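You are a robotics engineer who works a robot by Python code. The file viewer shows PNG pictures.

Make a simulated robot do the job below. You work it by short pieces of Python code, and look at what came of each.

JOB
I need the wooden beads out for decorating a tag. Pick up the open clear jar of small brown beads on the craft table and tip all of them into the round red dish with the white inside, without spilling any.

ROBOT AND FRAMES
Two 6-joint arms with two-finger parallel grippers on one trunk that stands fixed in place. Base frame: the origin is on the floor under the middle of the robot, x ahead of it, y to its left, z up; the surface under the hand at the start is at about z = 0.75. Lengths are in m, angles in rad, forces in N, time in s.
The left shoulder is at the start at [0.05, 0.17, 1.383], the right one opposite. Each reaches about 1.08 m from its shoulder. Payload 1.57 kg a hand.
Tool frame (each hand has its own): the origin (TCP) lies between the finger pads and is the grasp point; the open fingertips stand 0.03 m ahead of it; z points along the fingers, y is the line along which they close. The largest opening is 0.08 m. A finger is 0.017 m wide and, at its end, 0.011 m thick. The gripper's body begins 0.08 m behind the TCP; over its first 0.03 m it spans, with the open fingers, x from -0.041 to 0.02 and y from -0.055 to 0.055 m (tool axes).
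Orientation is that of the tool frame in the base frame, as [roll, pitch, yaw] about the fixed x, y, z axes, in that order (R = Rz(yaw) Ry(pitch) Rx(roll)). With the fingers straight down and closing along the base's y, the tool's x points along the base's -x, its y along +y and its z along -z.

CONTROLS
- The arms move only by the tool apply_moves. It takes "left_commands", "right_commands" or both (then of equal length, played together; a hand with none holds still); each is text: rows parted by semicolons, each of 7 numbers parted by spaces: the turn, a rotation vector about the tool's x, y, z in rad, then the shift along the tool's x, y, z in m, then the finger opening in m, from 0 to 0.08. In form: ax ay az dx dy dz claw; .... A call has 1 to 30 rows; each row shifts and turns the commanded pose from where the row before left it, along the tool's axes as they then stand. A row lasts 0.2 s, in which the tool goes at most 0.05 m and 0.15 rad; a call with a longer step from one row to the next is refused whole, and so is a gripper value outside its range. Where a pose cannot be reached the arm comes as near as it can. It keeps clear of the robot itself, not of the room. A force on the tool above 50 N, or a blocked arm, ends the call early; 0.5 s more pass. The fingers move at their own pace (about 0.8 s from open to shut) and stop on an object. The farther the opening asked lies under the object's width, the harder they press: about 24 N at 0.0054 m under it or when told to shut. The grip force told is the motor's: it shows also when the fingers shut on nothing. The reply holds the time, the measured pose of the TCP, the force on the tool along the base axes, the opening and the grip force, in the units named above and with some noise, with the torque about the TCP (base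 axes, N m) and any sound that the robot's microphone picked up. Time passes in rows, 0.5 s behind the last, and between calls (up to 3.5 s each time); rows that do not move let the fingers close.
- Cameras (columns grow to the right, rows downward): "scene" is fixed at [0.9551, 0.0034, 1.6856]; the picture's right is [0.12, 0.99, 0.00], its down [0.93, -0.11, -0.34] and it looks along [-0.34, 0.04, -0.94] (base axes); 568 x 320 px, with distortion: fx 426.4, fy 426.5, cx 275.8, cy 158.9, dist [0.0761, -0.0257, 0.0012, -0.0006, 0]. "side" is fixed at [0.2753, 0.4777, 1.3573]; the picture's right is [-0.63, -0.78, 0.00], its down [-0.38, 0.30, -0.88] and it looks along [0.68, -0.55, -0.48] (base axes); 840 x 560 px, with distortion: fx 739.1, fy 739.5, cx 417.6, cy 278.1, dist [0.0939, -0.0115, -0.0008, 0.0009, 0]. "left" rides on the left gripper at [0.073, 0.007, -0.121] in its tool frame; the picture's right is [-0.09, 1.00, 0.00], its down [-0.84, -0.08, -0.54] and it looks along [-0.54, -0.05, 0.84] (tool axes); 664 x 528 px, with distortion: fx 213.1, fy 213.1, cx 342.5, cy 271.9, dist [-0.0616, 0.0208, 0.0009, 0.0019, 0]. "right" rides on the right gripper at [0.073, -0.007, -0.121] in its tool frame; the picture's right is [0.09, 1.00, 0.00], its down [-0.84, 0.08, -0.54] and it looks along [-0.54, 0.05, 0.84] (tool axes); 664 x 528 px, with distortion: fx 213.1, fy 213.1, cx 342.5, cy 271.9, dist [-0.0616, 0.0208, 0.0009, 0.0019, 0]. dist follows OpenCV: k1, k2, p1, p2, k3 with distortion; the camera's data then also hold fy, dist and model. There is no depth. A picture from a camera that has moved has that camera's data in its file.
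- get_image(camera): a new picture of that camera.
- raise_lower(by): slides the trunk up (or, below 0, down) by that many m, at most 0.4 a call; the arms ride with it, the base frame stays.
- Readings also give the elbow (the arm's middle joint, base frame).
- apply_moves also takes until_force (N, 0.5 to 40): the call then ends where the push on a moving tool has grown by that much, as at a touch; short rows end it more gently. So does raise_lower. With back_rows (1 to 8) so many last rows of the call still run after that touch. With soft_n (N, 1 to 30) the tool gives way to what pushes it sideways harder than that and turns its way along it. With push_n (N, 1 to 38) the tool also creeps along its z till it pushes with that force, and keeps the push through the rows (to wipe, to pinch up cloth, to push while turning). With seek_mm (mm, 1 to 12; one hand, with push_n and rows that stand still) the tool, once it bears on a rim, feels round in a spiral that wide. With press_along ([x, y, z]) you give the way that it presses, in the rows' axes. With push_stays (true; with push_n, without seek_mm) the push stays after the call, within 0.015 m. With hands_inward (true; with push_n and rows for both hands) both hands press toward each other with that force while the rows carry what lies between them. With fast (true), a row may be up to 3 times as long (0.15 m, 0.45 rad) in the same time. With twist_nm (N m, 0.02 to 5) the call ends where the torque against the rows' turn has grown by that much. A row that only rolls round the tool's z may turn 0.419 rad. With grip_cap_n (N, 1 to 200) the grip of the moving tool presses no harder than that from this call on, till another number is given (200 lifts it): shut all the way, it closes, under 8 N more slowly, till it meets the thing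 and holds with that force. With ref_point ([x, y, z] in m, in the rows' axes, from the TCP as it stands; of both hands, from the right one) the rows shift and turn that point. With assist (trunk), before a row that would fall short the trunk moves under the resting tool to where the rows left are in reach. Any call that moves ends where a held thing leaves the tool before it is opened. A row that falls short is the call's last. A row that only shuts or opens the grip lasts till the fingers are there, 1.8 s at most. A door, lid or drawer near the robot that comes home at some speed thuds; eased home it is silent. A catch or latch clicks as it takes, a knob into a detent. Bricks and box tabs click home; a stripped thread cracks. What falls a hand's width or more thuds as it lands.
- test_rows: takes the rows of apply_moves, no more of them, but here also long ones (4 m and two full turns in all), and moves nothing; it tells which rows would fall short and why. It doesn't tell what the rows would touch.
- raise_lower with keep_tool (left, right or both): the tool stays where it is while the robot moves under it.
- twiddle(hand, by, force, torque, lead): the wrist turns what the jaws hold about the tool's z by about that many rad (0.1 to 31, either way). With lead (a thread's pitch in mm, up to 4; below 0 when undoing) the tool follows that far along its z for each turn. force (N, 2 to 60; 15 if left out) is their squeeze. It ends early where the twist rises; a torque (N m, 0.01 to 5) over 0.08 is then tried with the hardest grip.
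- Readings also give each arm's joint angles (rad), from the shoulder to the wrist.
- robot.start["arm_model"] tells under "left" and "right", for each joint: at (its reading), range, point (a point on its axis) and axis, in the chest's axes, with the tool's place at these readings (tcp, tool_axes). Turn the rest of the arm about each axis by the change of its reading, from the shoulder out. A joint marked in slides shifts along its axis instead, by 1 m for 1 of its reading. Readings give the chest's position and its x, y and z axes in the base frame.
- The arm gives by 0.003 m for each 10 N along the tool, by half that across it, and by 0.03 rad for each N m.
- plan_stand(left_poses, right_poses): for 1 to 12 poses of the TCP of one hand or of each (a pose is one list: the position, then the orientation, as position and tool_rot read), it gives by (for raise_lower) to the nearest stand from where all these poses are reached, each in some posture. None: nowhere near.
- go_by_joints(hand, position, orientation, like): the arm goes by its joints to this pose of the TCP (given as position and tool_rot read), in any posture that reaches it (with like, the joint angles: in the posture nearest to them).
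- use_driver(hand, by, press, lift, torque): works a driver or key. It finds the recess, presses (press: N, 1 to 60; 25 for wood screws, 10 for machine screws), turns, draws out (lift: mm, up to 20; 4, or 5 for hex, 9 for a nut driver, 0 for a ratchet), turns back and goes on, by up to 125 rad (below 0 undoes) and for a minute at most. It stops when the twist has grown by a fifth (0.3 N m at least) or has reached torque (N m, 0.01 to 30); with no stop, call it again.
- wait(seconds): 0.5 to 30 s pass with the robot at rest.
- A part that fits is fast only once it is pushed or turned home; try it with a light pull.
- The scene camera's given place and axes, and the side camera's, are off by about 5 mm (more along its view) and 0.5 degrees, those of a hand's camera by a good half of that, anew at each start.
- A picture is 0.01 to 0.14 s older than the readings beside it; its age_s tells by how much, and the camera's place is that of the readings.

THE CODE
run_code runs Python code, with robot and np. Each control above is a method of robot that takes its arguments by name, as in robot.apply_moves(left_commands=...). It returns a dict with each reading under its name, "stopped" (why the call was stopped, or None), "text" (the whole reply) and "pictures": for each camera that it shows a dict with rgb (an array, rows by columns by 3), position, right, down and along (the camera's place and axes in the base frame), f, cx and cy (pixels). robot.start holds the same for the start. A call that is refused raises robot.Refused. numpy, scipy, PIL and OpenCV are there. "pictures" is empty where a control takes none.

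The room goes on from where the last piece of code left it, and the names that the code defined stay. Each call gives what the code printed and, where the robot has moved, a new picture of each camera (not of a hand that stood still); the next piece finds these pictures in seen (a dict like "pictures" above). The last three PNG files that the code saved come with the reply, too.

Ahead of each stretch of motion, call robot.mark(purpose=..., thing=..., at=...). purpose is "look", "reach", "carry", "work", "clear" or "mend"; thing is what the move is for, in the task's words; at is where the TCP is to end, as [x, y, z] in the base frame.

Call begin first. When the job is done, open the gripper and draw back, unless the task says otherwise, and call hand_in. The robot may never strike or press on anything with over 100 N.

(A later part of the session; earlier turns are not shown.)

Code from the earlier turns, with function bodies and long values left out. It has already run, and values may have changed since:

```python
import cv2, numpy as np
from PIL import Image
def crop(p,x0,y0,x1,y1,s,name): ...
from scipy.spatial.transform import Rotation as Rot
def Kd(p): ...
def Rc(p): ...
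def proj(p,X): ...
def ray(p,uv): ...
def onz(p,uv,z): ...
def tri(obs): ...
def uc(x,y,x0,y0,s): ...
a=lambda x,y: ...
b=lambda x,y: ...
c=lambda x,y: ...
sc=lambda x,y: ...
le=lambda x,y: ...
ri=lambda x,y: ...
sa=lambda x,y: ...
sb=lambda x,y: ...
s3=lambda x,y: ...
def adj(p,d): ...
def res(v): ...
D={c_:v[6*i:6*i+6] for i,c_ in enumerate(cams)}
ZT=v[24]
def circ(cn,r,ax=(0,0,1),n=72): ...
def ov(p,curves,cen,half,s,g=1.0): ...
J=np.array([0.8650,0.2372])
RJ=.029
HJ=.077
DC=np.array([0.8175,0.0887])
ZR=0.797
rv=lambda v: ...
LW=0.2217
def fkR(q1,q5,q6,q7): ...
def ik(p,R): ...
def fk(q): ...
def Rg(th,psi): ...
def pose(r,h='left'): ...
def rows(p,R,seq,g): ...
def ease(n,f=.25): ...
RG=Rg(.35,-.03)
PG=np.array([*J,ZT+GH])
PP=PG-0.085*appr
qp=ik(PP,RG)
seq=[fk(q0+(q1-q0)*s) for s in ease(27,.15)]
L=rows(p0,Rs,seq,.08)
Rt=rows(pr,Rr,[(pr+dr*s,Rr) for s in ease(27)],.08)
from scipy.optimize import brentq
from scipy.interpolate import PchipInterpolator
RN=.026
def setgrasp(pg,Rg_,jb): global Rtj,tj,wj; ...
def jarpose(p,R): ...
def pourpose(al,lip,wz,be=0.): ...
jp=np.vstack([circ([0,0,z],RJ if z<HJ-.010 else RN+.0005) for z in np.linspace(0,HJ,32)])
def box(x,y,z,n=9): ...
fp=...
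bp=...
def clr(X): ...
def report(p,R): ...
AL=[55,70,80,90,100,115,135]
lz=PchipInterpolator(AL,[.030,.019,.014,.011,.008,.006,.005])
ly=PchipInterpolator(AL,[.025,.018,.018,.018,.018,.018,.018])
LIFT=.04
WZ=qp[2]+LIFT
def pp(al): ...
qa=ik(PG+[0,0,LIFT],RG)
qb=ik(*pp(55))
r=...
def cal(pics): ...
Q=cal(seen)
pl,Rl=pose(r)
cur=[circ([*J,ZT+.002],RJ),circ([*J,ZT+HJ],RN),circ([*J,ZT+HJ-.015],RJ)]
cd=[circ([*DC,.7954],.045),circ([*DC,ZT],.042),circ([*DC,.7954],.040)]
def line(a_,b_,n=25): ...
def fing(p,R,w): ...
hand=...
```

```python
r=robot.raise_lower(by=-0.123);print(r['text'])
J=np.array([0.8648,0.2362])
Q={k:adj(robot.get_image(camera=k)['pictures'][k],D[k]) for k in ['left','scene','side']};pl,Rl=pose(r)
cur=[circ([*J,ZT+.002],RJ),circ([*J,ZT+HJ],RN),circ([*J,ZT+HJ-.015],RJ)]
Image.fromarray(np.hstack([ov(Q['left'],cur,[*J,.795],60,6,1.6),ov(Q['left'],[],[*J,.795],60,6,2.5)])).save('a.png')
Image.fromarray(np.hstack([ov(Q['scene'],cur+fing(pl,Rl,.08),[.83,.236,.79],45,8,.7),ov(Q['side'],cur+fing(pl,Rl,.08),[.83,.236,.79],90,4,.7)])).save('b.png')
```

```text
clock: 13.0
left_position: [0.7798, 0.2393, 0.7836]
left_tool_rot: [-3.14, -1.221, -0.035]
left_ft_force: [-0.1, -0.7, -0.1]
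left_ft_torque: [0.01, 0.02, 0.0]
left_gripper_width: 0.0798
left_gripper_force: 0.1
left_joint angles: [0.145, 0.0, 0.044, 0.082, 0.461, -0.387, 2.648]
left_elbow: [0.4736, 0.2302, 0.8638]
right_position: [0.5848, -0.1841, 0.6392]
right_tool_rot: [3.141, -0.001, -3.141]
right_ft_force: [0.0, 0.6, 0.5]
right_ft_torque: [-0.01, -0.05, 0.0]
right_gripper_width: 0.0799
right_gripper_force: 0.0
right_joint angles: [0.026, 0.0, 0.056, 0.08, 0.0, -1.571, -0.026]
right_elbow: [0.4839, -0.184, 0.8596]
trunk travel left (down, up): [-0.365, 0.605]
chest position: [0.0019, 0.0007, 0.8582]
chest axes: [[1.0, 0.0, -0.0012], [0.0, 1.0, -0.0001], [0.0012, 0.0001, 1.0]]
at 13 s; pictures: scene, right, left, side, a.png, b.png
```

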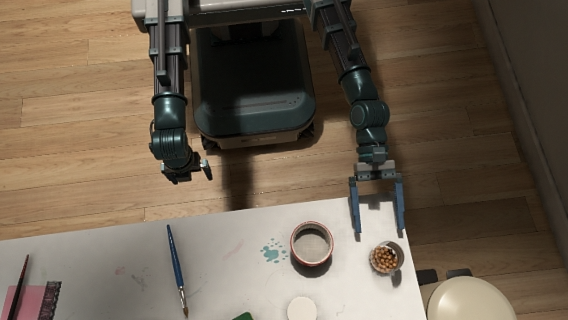

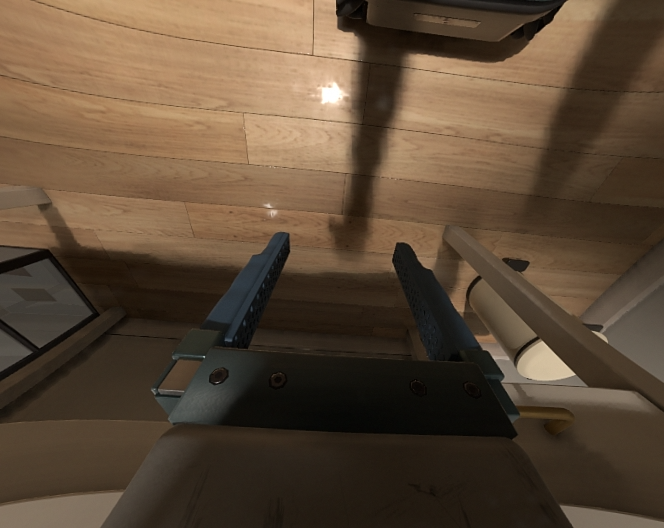

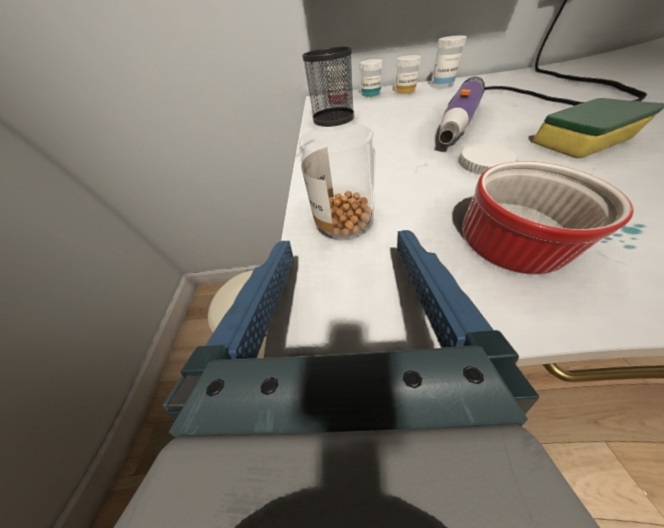

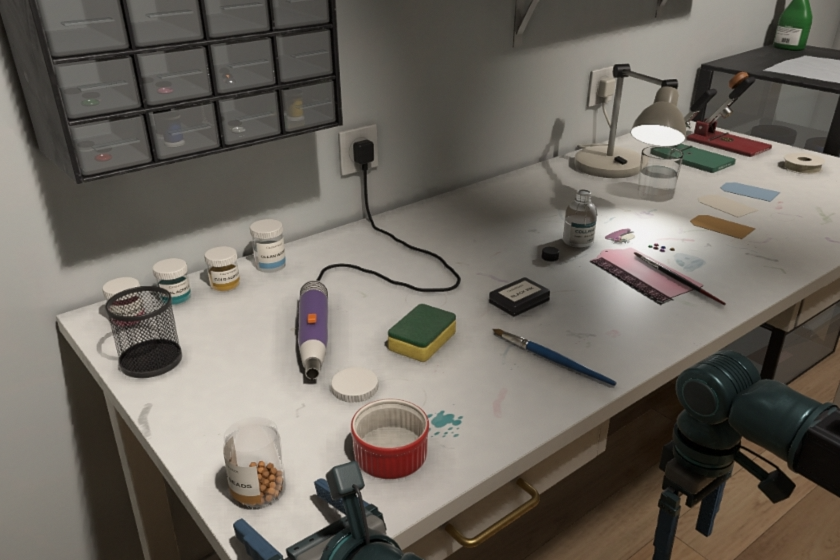

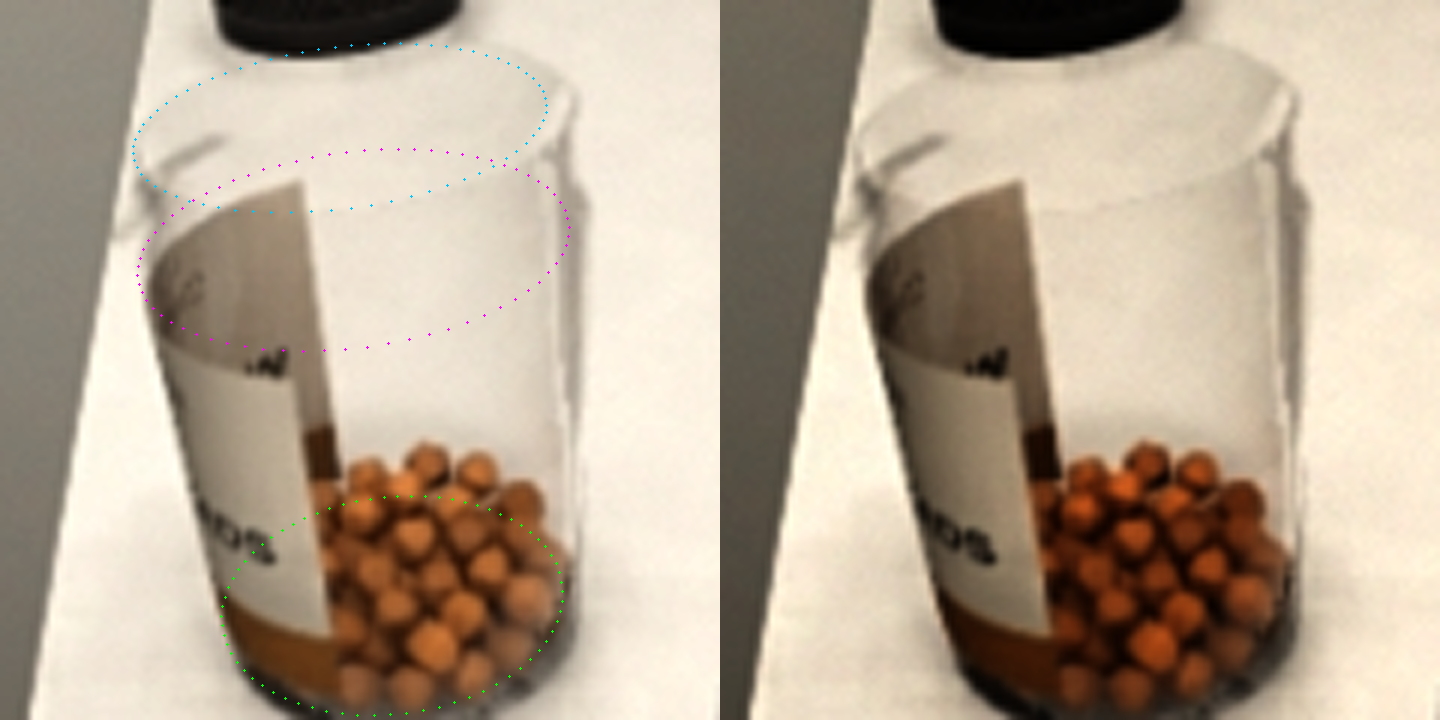

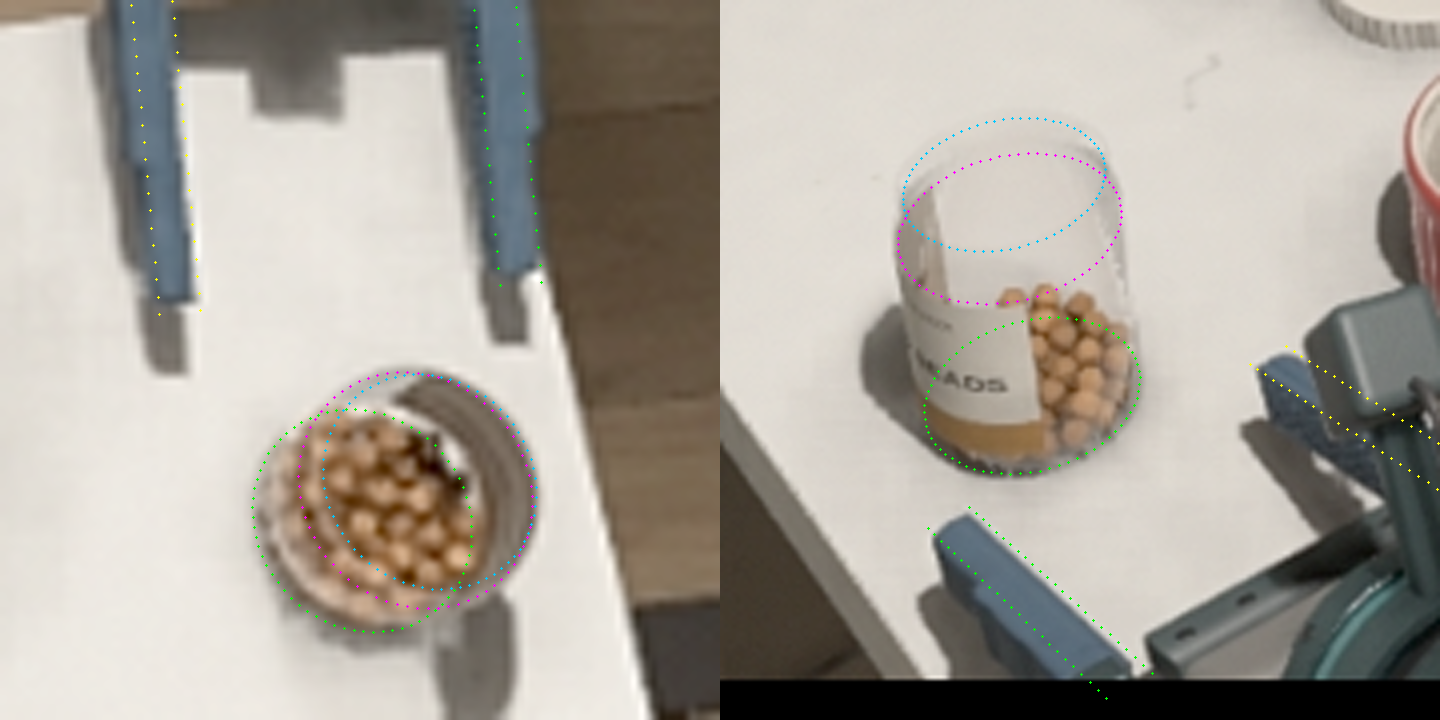

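```python
Qpre=Q
J=np.array([0.8648,0.2356]);RN=.0272
pc,Rcm=PP.copy(),RG.copy()   # commanded pose
PG=np.array([*J,PP[2]])
seq=[(pc+(PG-pc)*s,RG) for s in ease(8,.35)]
L=rows(pc,Rcm,seq+[seq[-1]]*2,[.08]*8+[.045]*2)
t=robot.test_rows(left_commands=L)['text'];print(t)
if t.startswith('every'):
    r=robot.apply_moves(left_commands=L,grip_cap_n=20);print(r['text']);pc,Rcm=seq[-1]
```

```text
rows 10 max step [0.     0.0163]
every row is in reach
clock: 16.6
left_position: [0.8639, 0.2345, 0.7851]
left_tool_rot: [3.141, -1.224, -0.033]
left_ft_force: [-0.3, 0.4, -0.6]
left_mean force: [0.09, 0.1, 0.1]
left_ft_torque: [0.0, 0.0, 0.02]
left_gripper_width: 0.0569
left_gripper_force: 18.3
left_joint angles: [0.119, 0.0, 0.087, 0.124, 0.401, -0.375, 2.712]
left_elbow: [0.5553, 0.2289, 0.8595]
right_position: [0.5849, -0.1842, 0.639]
right_tool_rot: [3.141, -0.001, -3.141]
right_ft_force: [0.7, -0.5, 0.5]
right_mean force: [0.55, 0.02, 0.16]
right_ft_torque: [-0.02, -0.01, -0.03]
right_gripper_width: 0.0799
right_gripper_force: 0.0
right_joint angles: [0.026, 0.0, 0.056, 0.08, 0.0, -1.571, -0.026]
right_elbow: [0.4839, -0.184, 0.8596]
left joints allow a turn about the tool's z of: [5.76, -0.175]
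trunk travel left (down, up): [-0.365, 0.605]
chest position: [0.002, 0.0007, 0.8582]
chest axes: [[1.0, 0.0, -0.0013], [0.0, 1.0, -0.0001], [0.0013, 0.0001, 1.0]]
at 17 s; pictures: scene, left, side
```

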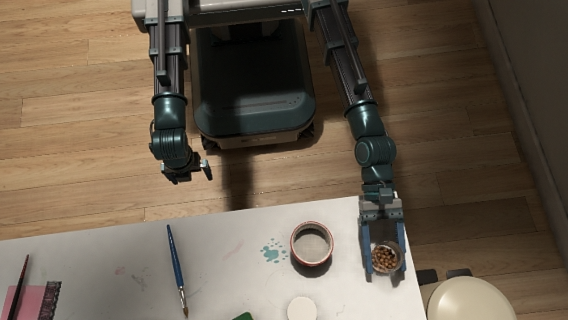

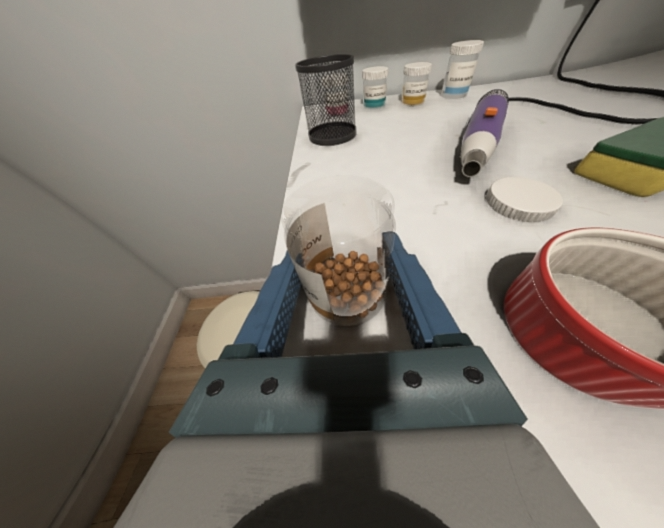

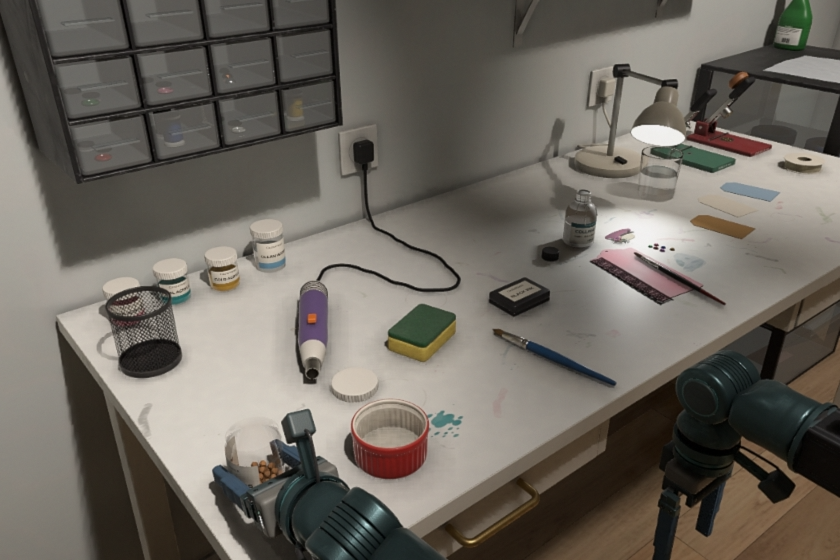

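```python
Qg=Q=cal(seen);pl,Rl=pose(r);RJ=.0295
cur=[circ([*J,ZT+.002],RJ),circ([*J,ZT+HJ],RN),circ([*J,ZT+HJ-.015],RJ)]
Image.fromarray(np.hstack([ov(Q['left'],cur,[*J,.797],90,4,1.6),ov(Q['left'],[],[*J,.797],90,4,2.2)])).save('a.png')
cd=[circ([*DC,.7954],.045),circ([*DC,ZT],.042),circ([*DC,.7954],.040)]
Image.fromarray(np.hstack([ov(Qpre['left'],cd,[*DC,.78],120,3),ov(Q['left'],cd,[*DC,.78],120,3)])).save('b.png')
DC=np.array([0.8170,0.0878])
setgrasp(PG,RG,np.array([*J,ZT]))
jp=np.vstack([circ([0,0,z],RJ if z<HJ-.010 else RN+.0005) for z in np.linspace(0,HJ,32)])
fp=np.vstack([box((-.009,.009),(s*.0285,s*(.0285+.0115)),(0,.031),5) for s in(1,-1)]+[box((-.009,.009),(s*.0285,s*(.0285+.015)),(-.08,0),9) for s in(1,-1)])
def clr(X):
    r=np.linalg.norm(X[:,:2]-DC,axis=1)
    d=np.hypot(np.maximum(np.abs(r-.0425)-.003,0),np.maximum(X[:,2]-ZR,0))
    t=np.hypot(np.maximum(.7186-X[:,0],0),np.maximum(X[:,2]-ZT,0))
    return float(round(d.min()*1000,1)),float(round(t.min()*1000,1))
AL=[60,70,80,90,100,115,135]
lz=PchipInterpolator(AL,[.034,.025,.018,.012,.008,.006,.005]);ly=PchipInterpolator(AL,[.027,.023,.021,.020,.019,.018,.017])
LIFT=.05;WZ=ik(PG,RG)[2]+LIFT
qa=ik(PG+[0,0,LIFT],RG);qb=ik(*pp(60))
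for s in np.linspace(0,1,9): report(*fk(qa+(qb-qa)*s))
for al in range(60,136,5): report(*pp(al))
```

```text
tilt 0 tcp [0.865 0.236 0.833] lip [0.0478 0.1478 0.0804] q [ 0.118  0.611  0.909  0.384 -0.379  2.732] jar (80.4, 50.0) fing (71.4, 63.9) body (64.4, 71.9)
tilt 8 tcp [0.859 0.224 0.828] lip [0.0471 0.1041 0.0712] q [ 0.093  0.605  0.909  0.253 -0.388  2.732] jar (70.7, 41.2) fing (56.5, 53.0) body (58.5, 62.3)
tilt 15 tcp [0.853 0.214 0.824] lip [0.0409 0.0888 0.0626] q [ 0.068  0.599  0.909  0.122 -0.398  2.732] jar (60.1, 34.2) fing (44.3, 43.7) body (53.6, 54.2)
tilt 23 tcp [0.847 0.205 0.822] lip [0.0344 0.0752 0.0548] q [ 0.043  0.594  0.909 -0.009 -0.408  2.733] jar (49.4, 29.4) fing (34.5, 36.4) body (48.8, 47.9)
tilt 30 tcp [0.841 0.196 0.82 ] lip [0.0276 0.0631 0.0479] q [ 0.017  0.588  0.909 -0.14  -0.417  2.733] jar (39.3, 26.7) fing (25.1, 31.1) body (44.8, 43.5)
tilt 38 tcp [0.835 0.189 0.821] lip [0.0207 0.0525 0.0423] q [-0.008  0.582  0.909 -0.271 -0.427  2.734] jar (30.4, 26.4) fing (16.9, 28.2) body (42.1, 41.2)
tilt 45 tcp [0.829 0.181 0.823] lip [0.0138 0.043  0.038 ] q [-0.033  0.577  0.909 -0.402 -0.437  2.734] jar (23.5, 28.6) fing (11.1, 27.6) body (40.7, 40.9)
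tilt 53 tcp [0.823 0.174 0.827] lip [0.0069 0.0346 0.0352] q [-0.058  0.571  0.909 -0.533 -0.446  2.734] jar (19.2, 33.1) fing (7.4, 29.5) body (40.7, 42.8)
tilt 60 tcp [0.817 0.167 0.833] lip [0.    0.027 0.034] q [-0.083  0.565  0.909 -0.664 -0.456  2.735] jar (17.9, 40.1) fing (5.3, 33.9) body (43.2, 46.7)
tilt 60 tcp [0.817 0.167 0.833] lip [0.    0.027 0.034] q [-0.083  0.565  0.909 -0.664 -0.456  2.735] jar (17.9, 40.1) fing (5.3, 33.9) body (43.2, 46.7)
tilt 65 tcp [0.817 0.164 0.832] lip [0.     0.0247 0.0292] q [-0.095  0.567  0.909 -0.715 -0.479  2.697] jar (15.4, 41.2) fing (5.2, 33.0) body (41.8, 48.1)
tilt 70 tcp [0.817 0.161 0.833] lip [0.    0.023 0.025] q [-0.108  0.569  0.909 -0.768 -0.503  2.661] jar (13.5, 43.1) fing (6.0, 32.9) body (41.0, 50.3)
tilt 75 tcp [0.817 0.159 0.833] lip [0.     0.0218 0.0213] q [-0.121  0.571  0.909 -0.822 -0.529  2.626] jar (12.2, 45.8) fing (7.2, 33.7) body (40.6, 53.2)
tilt 80 tcp [0.817 0.157 0.834] lip [0.    0.021 0.018] q [-0.135  0.573  0.909 -0.874 -0.558  2.589] jar (11.2, 49.0) fing (8.4, 35.1) body (40.7, 56.9)
tilt 85 tcp [0.817 0.154 0.835] lip [0.     0.0205 0.0148] q [-0.149  0.576  0.909 -0.923 -0.589  2.548] jar (10.3, 52.4) fing (9.7, 36.3) body (40.9, 59.1)
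tilt 90 tcp [0.817 0.152 0.836] lip [0.    0.02  0.012] q [-0.163  0.579  0.909 -0.969 -0.623  2.505] jar (9.7, 56.3) fing (10.7, 37.0) body (41.3, 58.3)
tilt 95 tcp [0.817 0.149 0.838] lip [0.     0.0195 0.0097] q [-0.179  0.583  0.909 -1.015 -0.661  2.461] jar (9.1, 55.1) fing (11.4, 38.4) body (41.9, 58.2)
tilt 100 tcp [0.817 0.145 0.839] lip [0.    0.019 0.008] q [-0.195  0.588  0.909 -1.06  -0.702  2.415] jar (9.2, 54.1) fing (12.2, 40.5) body (42.5, 58.8)
tilt 105 tcp [0.817 0.142 0.842] lip [0.     0.0186 0.0071] q [-0.213  0.592  0.909 -1.104 -0.745  2.368] jar (10.0, 53.2) fing (13.4, 43.6) body (43.1, 54.7)
tilt 110 tcp [0.817 0.138 0.844] lip [0.     0.0183 0.0065] q [-0.23   0.598  0.909 -1.145 -0.794  2.317] jar (11.0, 52.6) fing (14.8, 47.0) body (43.8, 49.2)
tilt 115 tcp [0.817 0.134 0.846] lip [0.    0.018 0.006] q [-0.249  0.606  0.909 -1.182 -0.85   2.261] jar (12.2, 52.1) fing (16.6, 50.7) body (44.8, 44.3)
tilt 120 tcp [0.817 0.13  0.848] lip [0.     0.0177 0.0056] q [-0.269  0.615  0.909 -1.215 -0.916  2.2  ] jar (13.5, 51.8) fing (18.8, 54.6) body (46.0, 40.0)
tilt 125 tcp [0.817 0.126 0.85 ] lip [0.     0.0175 0.0053] q [-0.289  0.627  0.909 -1.245 -0.996  2.133] jar (14.7, 51.5) fing (21.5, 58.6) body (47.4, 36.2)
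tilt 130 tcp [0.817 0.121 0.851] lip [0.     0.0172 0.0051] q [-0.311  0.643  0.909 -1.271 -1.094  2.059] jar (16.0, 51.3) fing (24.6, 62.9) body (48.0, 33.1)
tilt 135 tcp [0.817 0.117 0.852] lip [0.    0.017 0.005] q [-0.333  0.666  0.909 -1.293 -1.222  1.977] jar (17.1, 51.2) fing (27.9, 67.7) body (48.9, 31.0)
at 17 s; pictures: a.png, b.png
```

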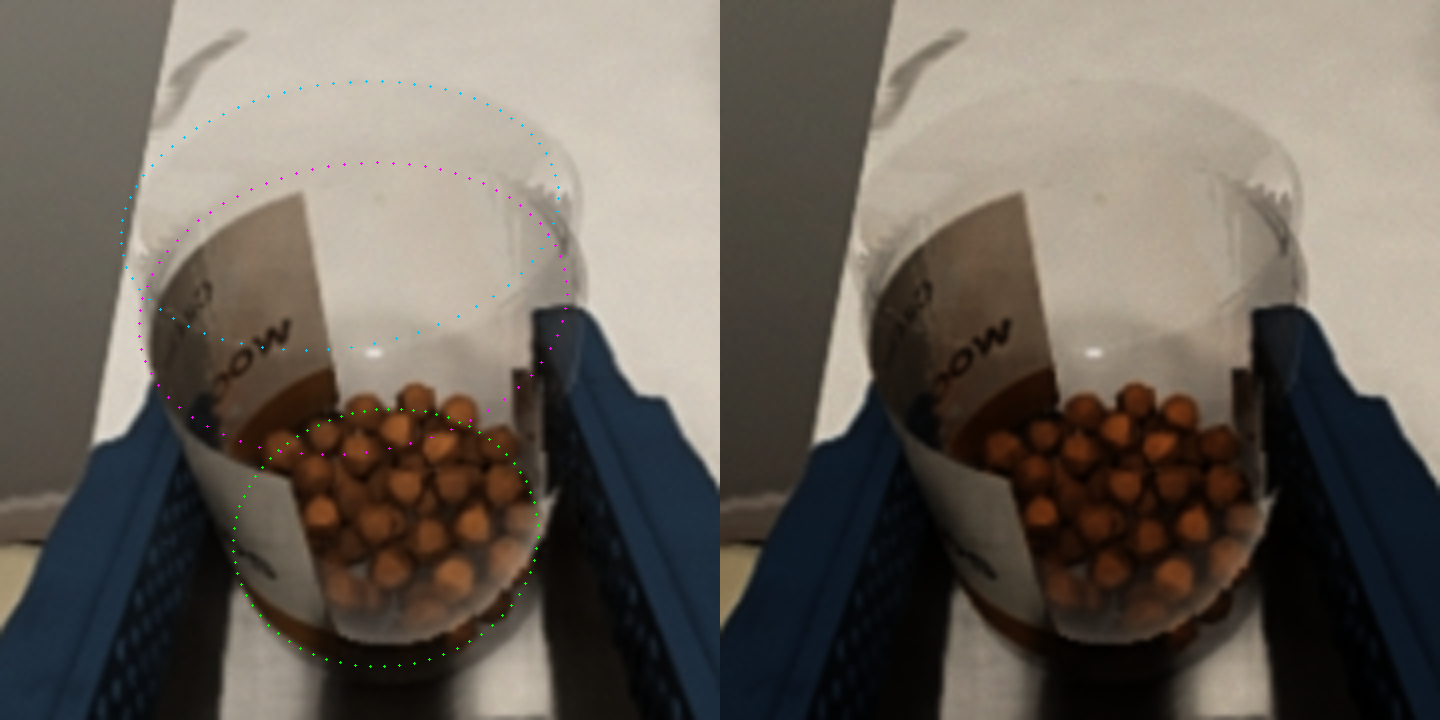

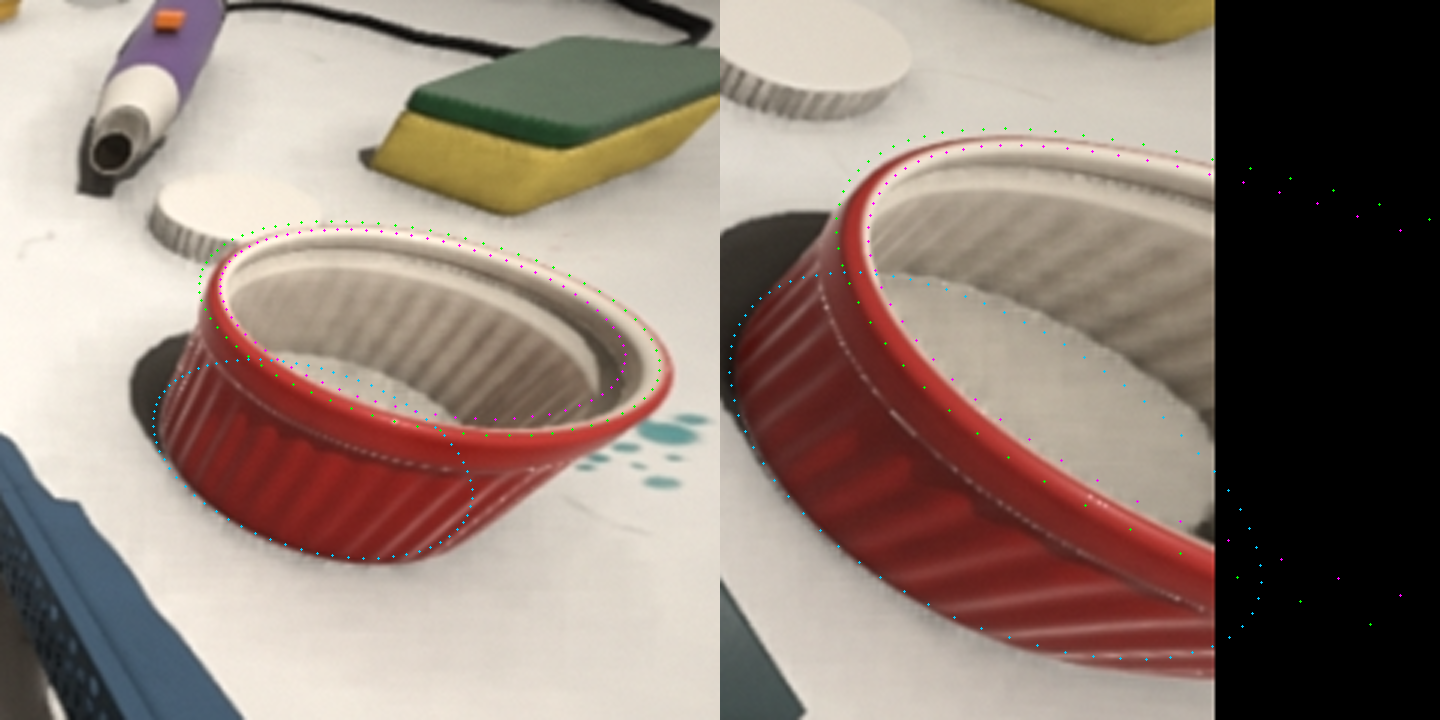

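```python
lz=PchipInterpolator(AL,[.036,.026,.018,.012,.008,.006,.005]);ly=PchipInterpolator(AL,[.030,.0245,.021,.019,.018,.0175,.017])
qb=ik(*pp(60))
robot.mark(purpose="carry",thing="open clear jar of small brown beads",at=[float(x) for x in pp(60)[0]])
r=robot.raise_lower(by=LIFT);print(r['text']);pc=pc+[0,0,LIFT]
seq=[fk(qa+(qb-qa)*s) for s in ease(15,.3)]
L=rows(pc,Rcm,seq,.045)
t=robot.test_rows(left_commands=L)['text'];print(t)
if t.startswith('every') and r['stopped'] is None and r['left_gripper_width']>.055 and np.linalg.norm(pose(r)[0]-pc)<.004:
    r=robot.apply_moves(left_commands=L);print(r['text']);pc,Rcm=seq[-1]
    report(*pose(r));report(pc,Rcm)
def show(r):
    global Q
    Q={k:adj(robot.get_image(camera=k)['pictures'][k],D[k]) for k in ['left','scene','side']}
    o,Rj=jarpose(*pose(r))
    cur=[cv@Rj.T+o for cv in [circ([0,0,.002],RJ),circ([0,0,HJ],RN)]]+[circ([*DC,.7954],.040)]
    cen=[DC[0],DC[1]+.035,.81]
    Image.fromarray(np.hstack([ov(Q['scene'],cur,cen,50,8,.8),ov(Q['side'],cur,cen,100,4,.8)])).save('a.png')
    Image.fromarray(ov(Q['left'],cur,cen,160,3,1.)).save('b.png')
show(r)
```

```text
clock: 17.7
left_position: [0.8637, 0.2359, 0.8337]
left_tool_rot: [3.141, -1.222, -0.036]
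left_ft_force: [0.6, 0.6, -0.6]
left_ft_torque: [0.02, 0.01, -0.01]
left_gripper_width: 0.0569
left_gripper_force: 17.9
left_joint angles: [0.119, 0.0, 0.087, 0.124, 0.4, -0.379, 2.714]
left_elbow: [0.5563, 0.2322, 0.9107]
right_position: [0.5879, -0.1843, 0.6877]
right_tool_rot: [3.141, -0.001, -3.141]
right_ft_force: [-0.3, -0.1, -0.1]
right_ft_torque: [-0.02, 0.02, 0.01]
right_gripper_width: 0.0799
right_gripper_force: 0.1
right_joint angles: [0.026, 0.0, 0.056, 0.08, 0.0, -1.571, -0.026]
right_elbow: [0.4872, -0.1816, 0.909]
trunk travel left (down, up): [-0.415, 0.555]
chest position: [0.0018, 0.0003, 0.9105]
chest axes: [[1.0, 0.0, -0.0014], [0.0, 1.0, -0.0001], [0.0014, 0.0001, 1.0]]
rows 15 max step [0.101 0.009]
every row is in reach
clock: 21.6
left_position: [0.8155, 0.1691, 0.8346]
left_tool_rot: [-1.945, -0.421, -1.2]
left_ft_force: [0.2, -0.6, -0.9]
left_ft_torque: [-0.01, -0.04, -0.01]
left_gripper_width: 0.0569
left_gripper_force: 18.0
left_joint angles: [-0.08, 0.0, 0.065, 0.099, -0.684, -0.443, 2.756]
left_elbow: [0.51, 0.1328, 0.9117]
right_position: [0.5878, -0.1843, 0.6878]
right_tool_rot: [3.141, -0.001, -3.141]
right_ft_force: [0.6, -0.6, -0.6]
right_ft_torque: [0.02, 0.0, -0.01]
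right_gripper_width: 0.0799
right_gripper_force: 0.0
right_joint angles: [0.026, 0.0, 0.056, 0.08, 0.0, -1.571, -0.026]
right_elbow: [0.4872, -0.1816, 0.909]
left joints allow a turn about the tool's z of: [5.76, -0.175]
trunk travel left (down, up): [-0.415, 0.555]
chest position: [0.0017, 0.0001, 0.9105]
chest axes: [[1.0, 0.0, -0.0013], [0.0, 1.0, 0.0001], [0.0013, -0.0001, 1.0]]
tilt 60 tcp [0.816 0.169 0.835] lip [-0.0018  0.0296  0.0359] q [-0.08   0.563  0.909 -0.682 -0.444  2.751] jar (21.0, 42.2) fing (8.6, 36.2) body (45.2, 47.4)
tilt 60 tcp [0.817 0.17  0.835] lip [0.    0.03  0.036] q [-0.08   0.565  0.909 -0.681 -0.45   2.753] jar (21.2, 42.1) fing (8.8, 36.1) body (44.1, 47.8)
at 22 s; pictures: scene, right, left, side, a.png, b.png
```

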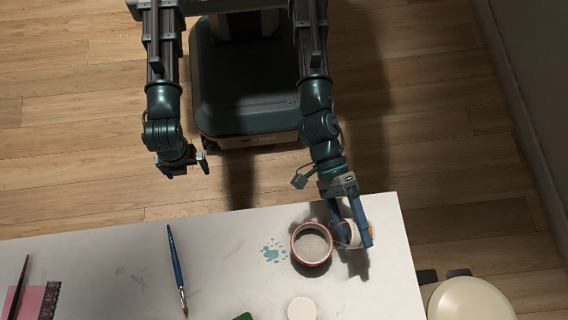

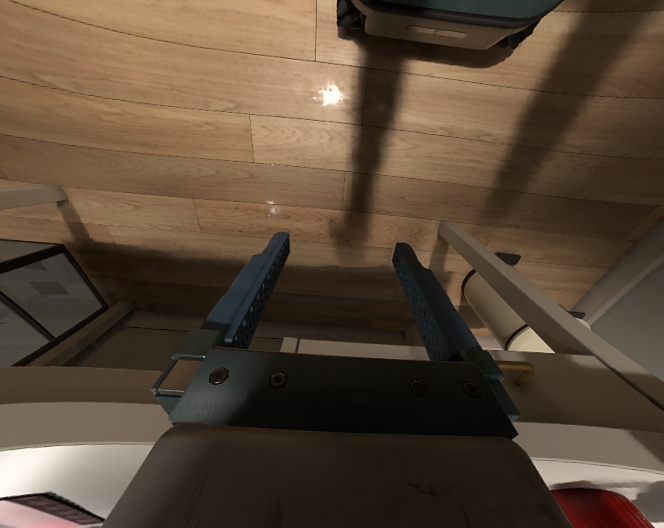

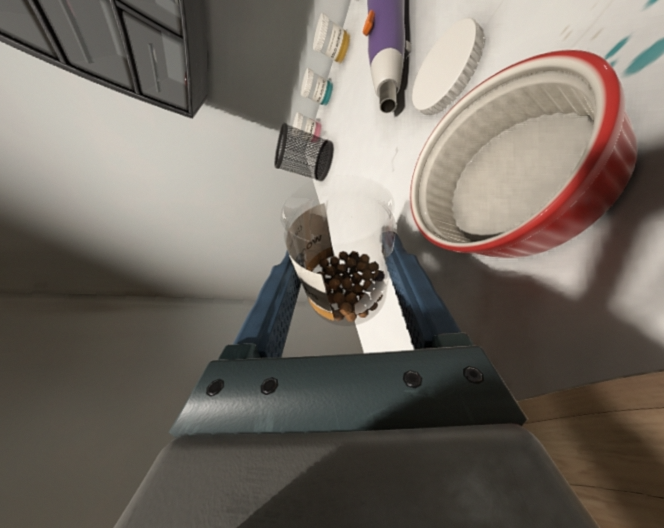

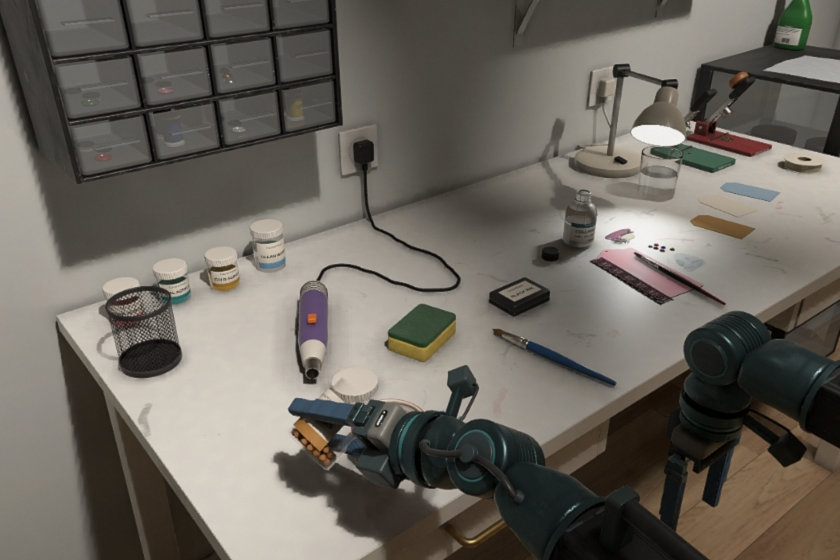

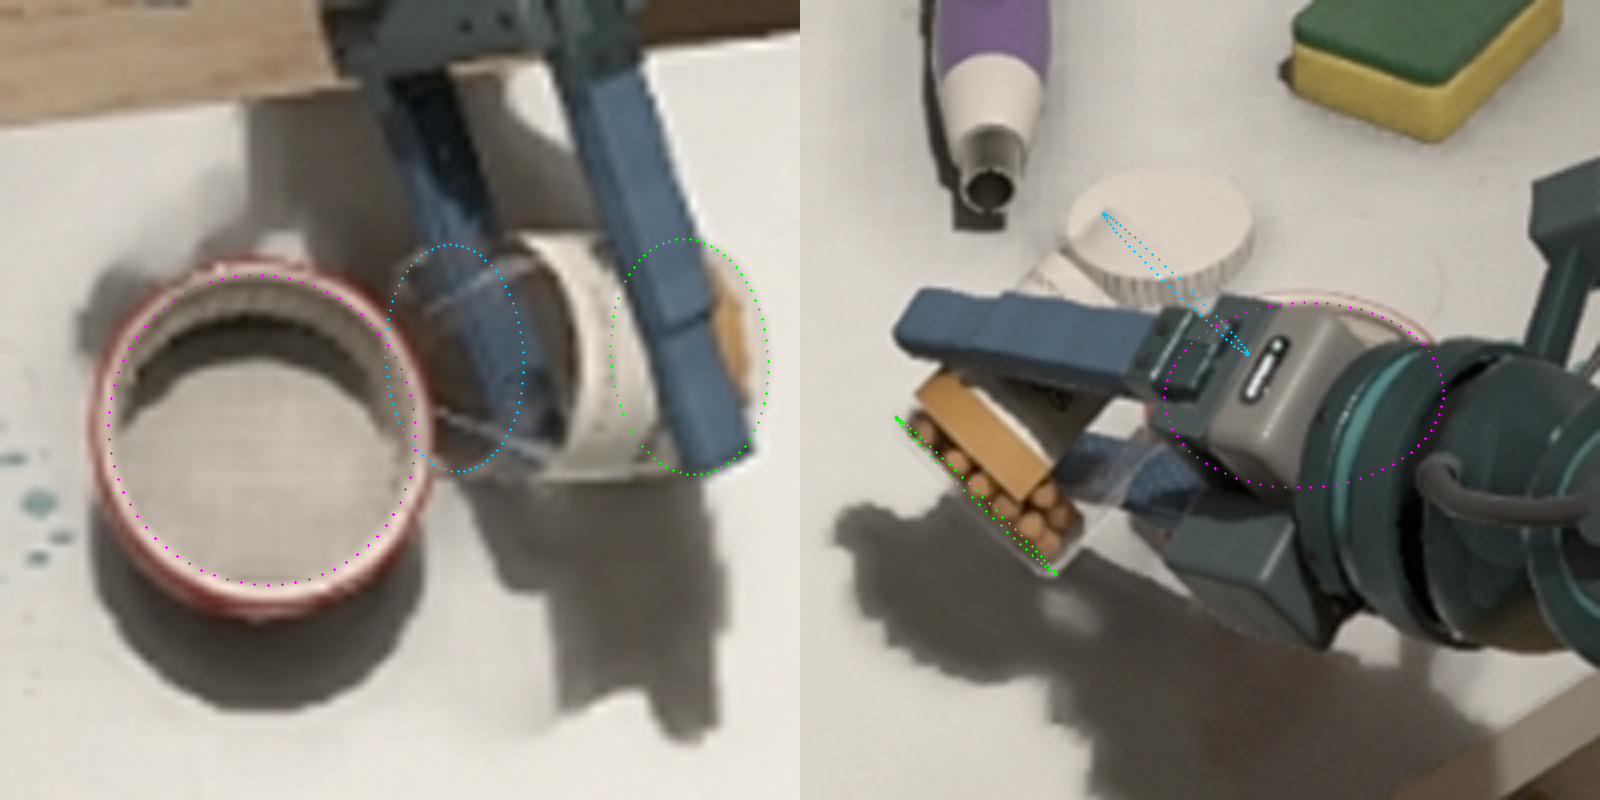

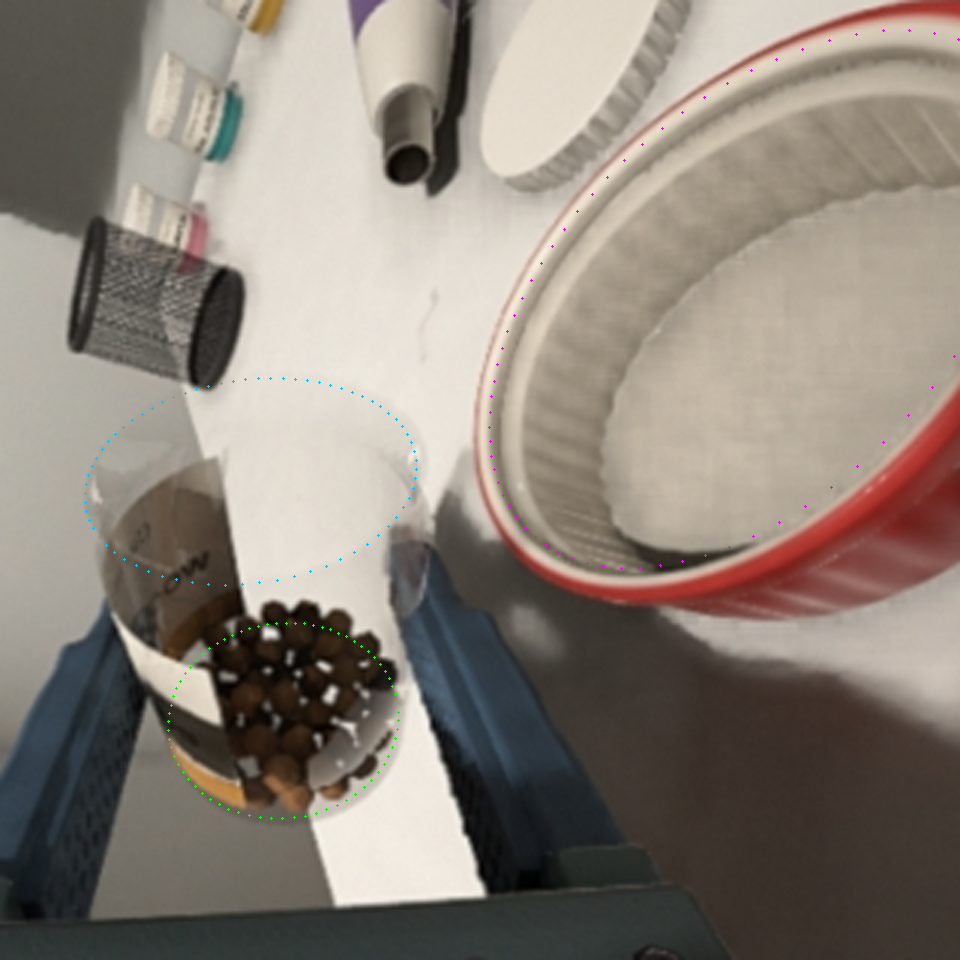

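```python
robot.mark(purpose="work",thing="tip the beads into the round red dish",at=[float(x) for x in pp(125)[0]])
f=PchipInterpolator([0,2,11,30],[60,63,84,104])
seq=[pp(float(f(i))) for i in range(1,31)]
L=rows(pc,Rcm,seq,.045)
t=robot.test_rows(left_commands=L)['text'];print(t)
if t.startswith('every'):
    r=robot.apply_moves(left_commands=L);print(r['text']);pc,Rcm=seq[-1]
    report(*pose(r));report(pc,Rcm)
show(r)
```

```text
rows 30 max step [0.0486 0.0017]
every row is in reach
clock: 28.1
left_position: [0.8158, 0.1401, 0.8418]
left_tool_rot: [-1.901, 0.372, -1.235]
left_ft_force: [-0.6, 1.1, -1.0]
left_ft_torque: [0.0, 0.0, 0.03]
left_gripper_width: 0.0569
left_gripper_force: 17.5
left_joint angles: [-0.209, 0.0, 0.077, 0.112, -1.101, -0.726, 2.388]
left_elbow: [0.5288, 0.07, 0.909]
right_position: [0.5878, -0.1844, 0.6877]
right_tool_rot: [3.141, -0.001, -3.141]
right_ft_force: [0.1, 0.2, 0.2]
right_ft_torque: [0.01, 0.0, -0.02]
right_gripper_width: 0.0799
right_gripper_force: 0.0
right_joint angles: [0.026, 0.0, 0.056, 0.08, 0.0, -1.571, -0.026]
right_elbow: [0.4872, -0.1816, 0.909]
left joints allow a turn about the tool's z of: [5.411, -0.524]
trunk travel left (down, up): [-0.415, 0.555]
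chest position: [0.0017, -0.0, 0.9105]
chest axes: [[1.0, 0.0, -0.0013], [0.0, 1.0, 0.0002], [0.0013, -0.0002, 1.0]]
tilt 104 tcp [0.816 0.14  0.842] lip [-0.0014  0.016   0.0079] q [-0.211  0.589  0.909 -1.1   -0.728  2.387] jar (11.0, 54.0) fing (11.3, 43.5) body (43.9, 56.2)
tilt 104 tcp [0.817 0.142 0.841] lip [0.     0.0178 0.0073] q [-0.21   0.592  0.909 -1.096 -0.737  2.379] jar (10.0, 53.4) fing (12.4, 43.0) body (42.9, 55.8)
at 28 s; pictures: scene, left, side, a.png, b.png
```

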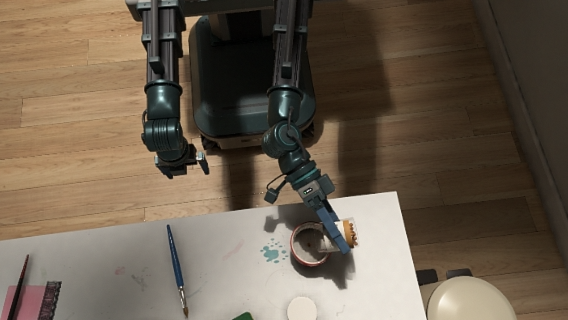

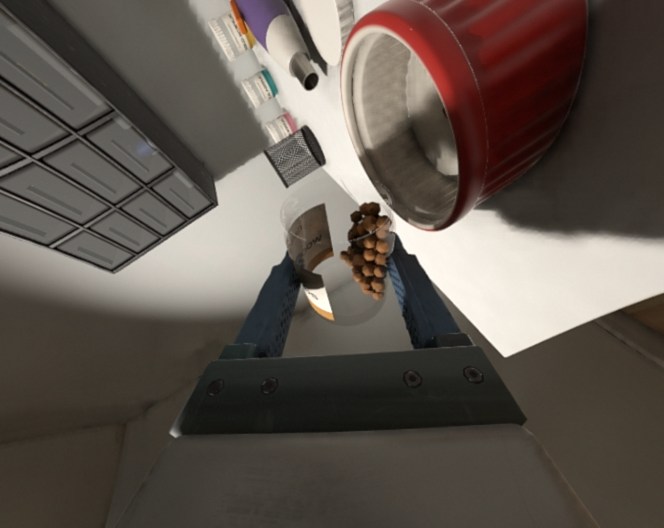

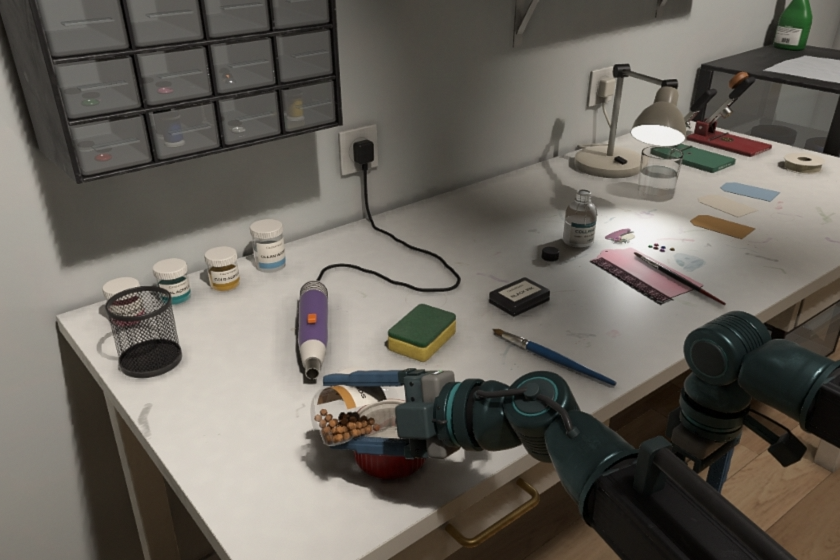

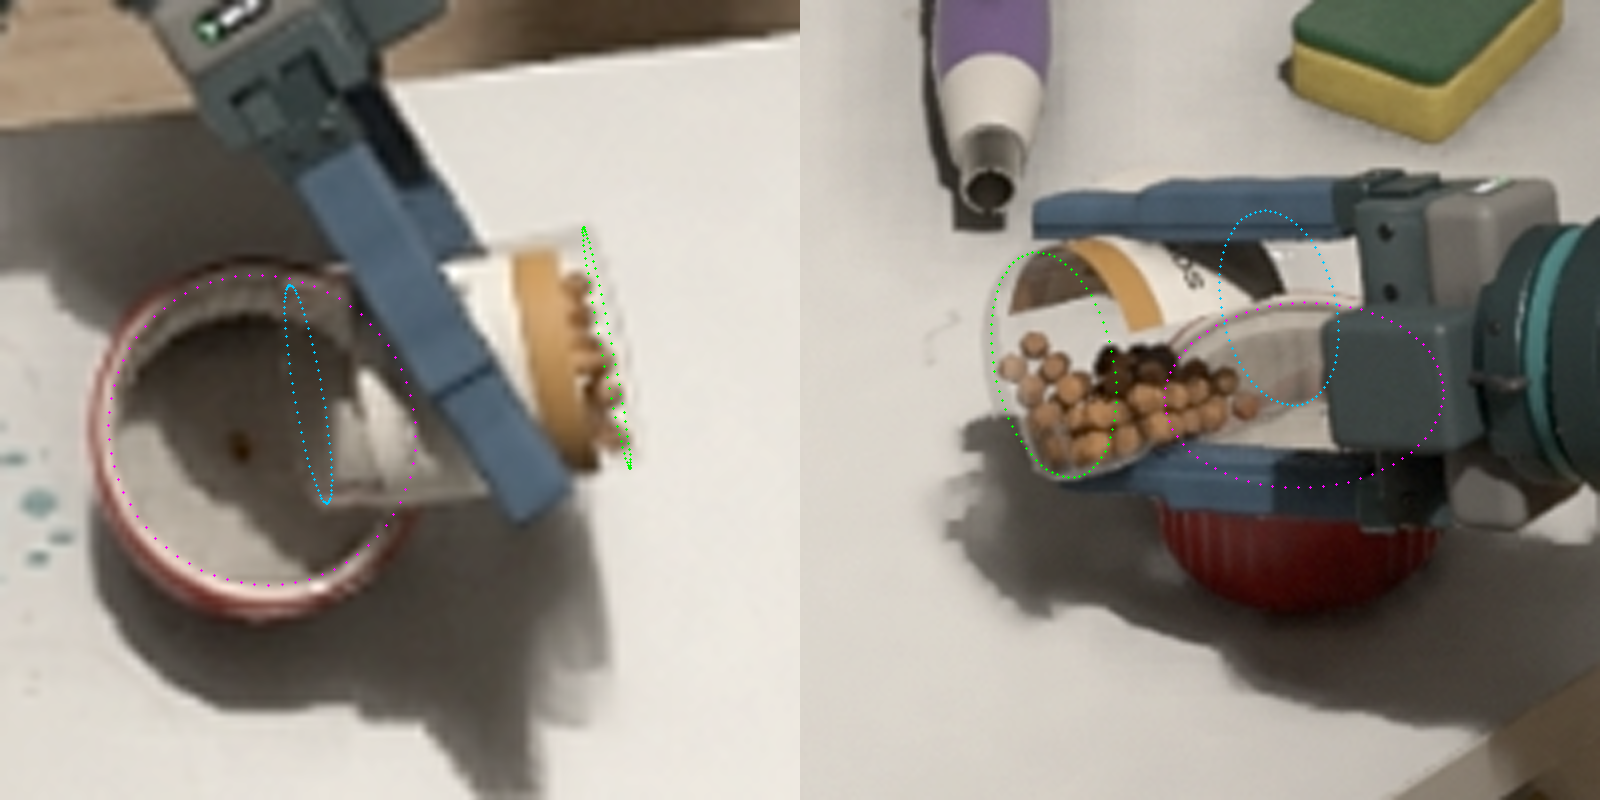

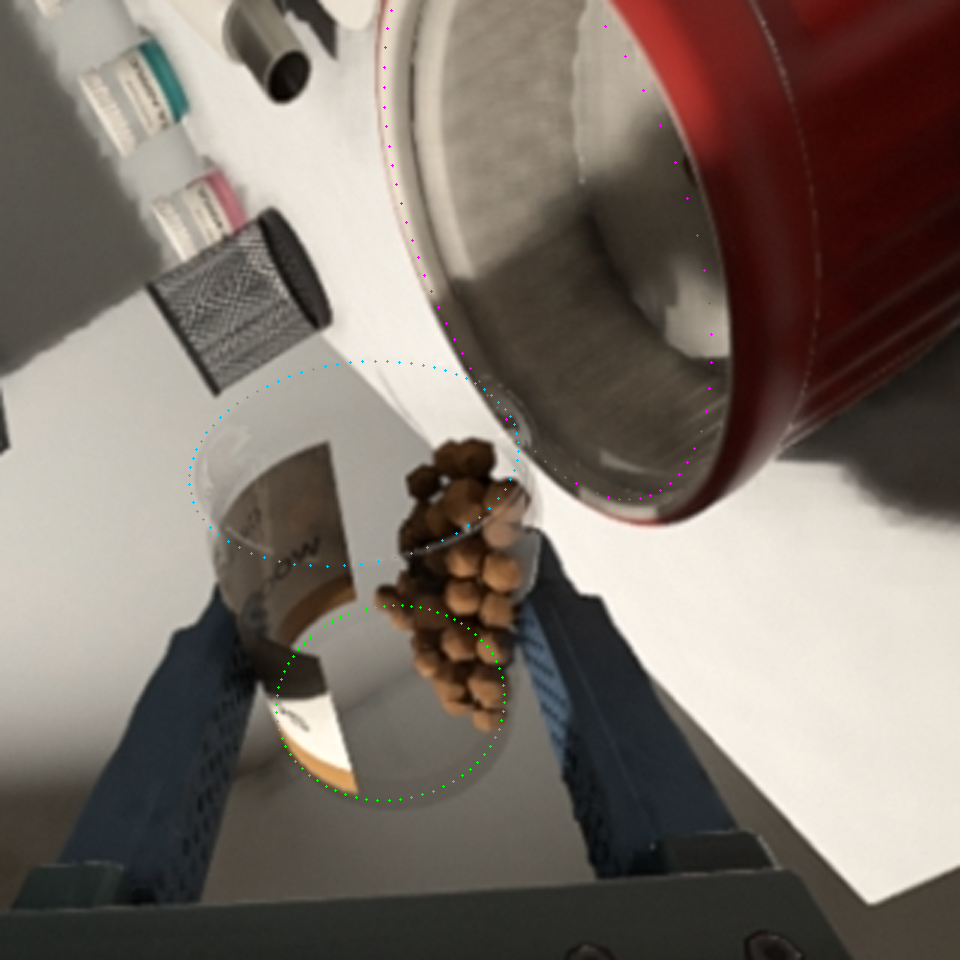

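```python
seq=[pp(104+26*s) for s in ease(30,.08)]
L=rows(pc,Rcm,seq,.045)
t=robot.test_rows(left_commands=L)['text'];print(t)
if t.startswith('every'):
    r=robot.apply_moves(left_commands=L);print(r['text']);pc,Rcm=seq[-1]
    report(*pose(r));report(pc,Rcm)
show(r)
```

```text
rows 30 max step [0.0238 0.0009]
every row is in reach
clock: 34.8
left_position: [0.8164, 0.1197, 0.8518]
left_tool_rot: [-1.992, 0.892, -1.149]
left_ft_force: [0.2, 0.6, -0.2]
left_ft_torque: [0.02, -0.03, -0.04]
left_gripper_width: 0.0569
left_gripper_force: 18.0
left_joint angles: [-0.311, 0.0, 0.103, 0.138, -1.278, -1.087, 2.066]
left_elbow: [0.5651, 0.007, 0.9102]
right_position: [0.5877, -0.1845, 0.6877]
right_tool_rot: [3.141, -0.001, -3.141]
right_ft_force: [0.0, 0.4, -0.6]
right_ft_torque: [0.03, -0.03, 0.0]
right_gripper_width: 0.0799
right_gripper_force: 0.0
right_joint angles: [0.026, 0.0, 0.056, 0.08, 0.0, -1.571, -0.026]
right_elbow: [0.4872, -0.1816, 0.909]
left joints allow a turn about the tool's z of: [0.0, 0.0]
trunk travel left (down, up): [-0.415, 0.555]
chest position: [0.0017, -0.0001, 0.9105]
chest axes: [[1.0, 0.0, -0.0013], [0.0, 1.0, 0.0003], [0.0013, -0.0003, 1.0]]
tilt 130 tcp [0.816 0.12  0.852] lip [-0.0006  0.0157  0.0057] q [-0.313  0.642  0.909 -1.277 -1.088  2.066] jar (17.3, 51.9) fing (24.3, 63.5) body (49.4, 33.1)
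tilt 130 tcp [0.817 0.121 0.851] lip [0.     0.0171 0.0051] q [-0.311  0.643  0.909 -1.271 -1.095  2.059] jar (16.0, 51.3) fing (24.5, 62.9) body (48.1, 33.1)
at 35 s; pictures: scene, left, side, a.png, b.png
```

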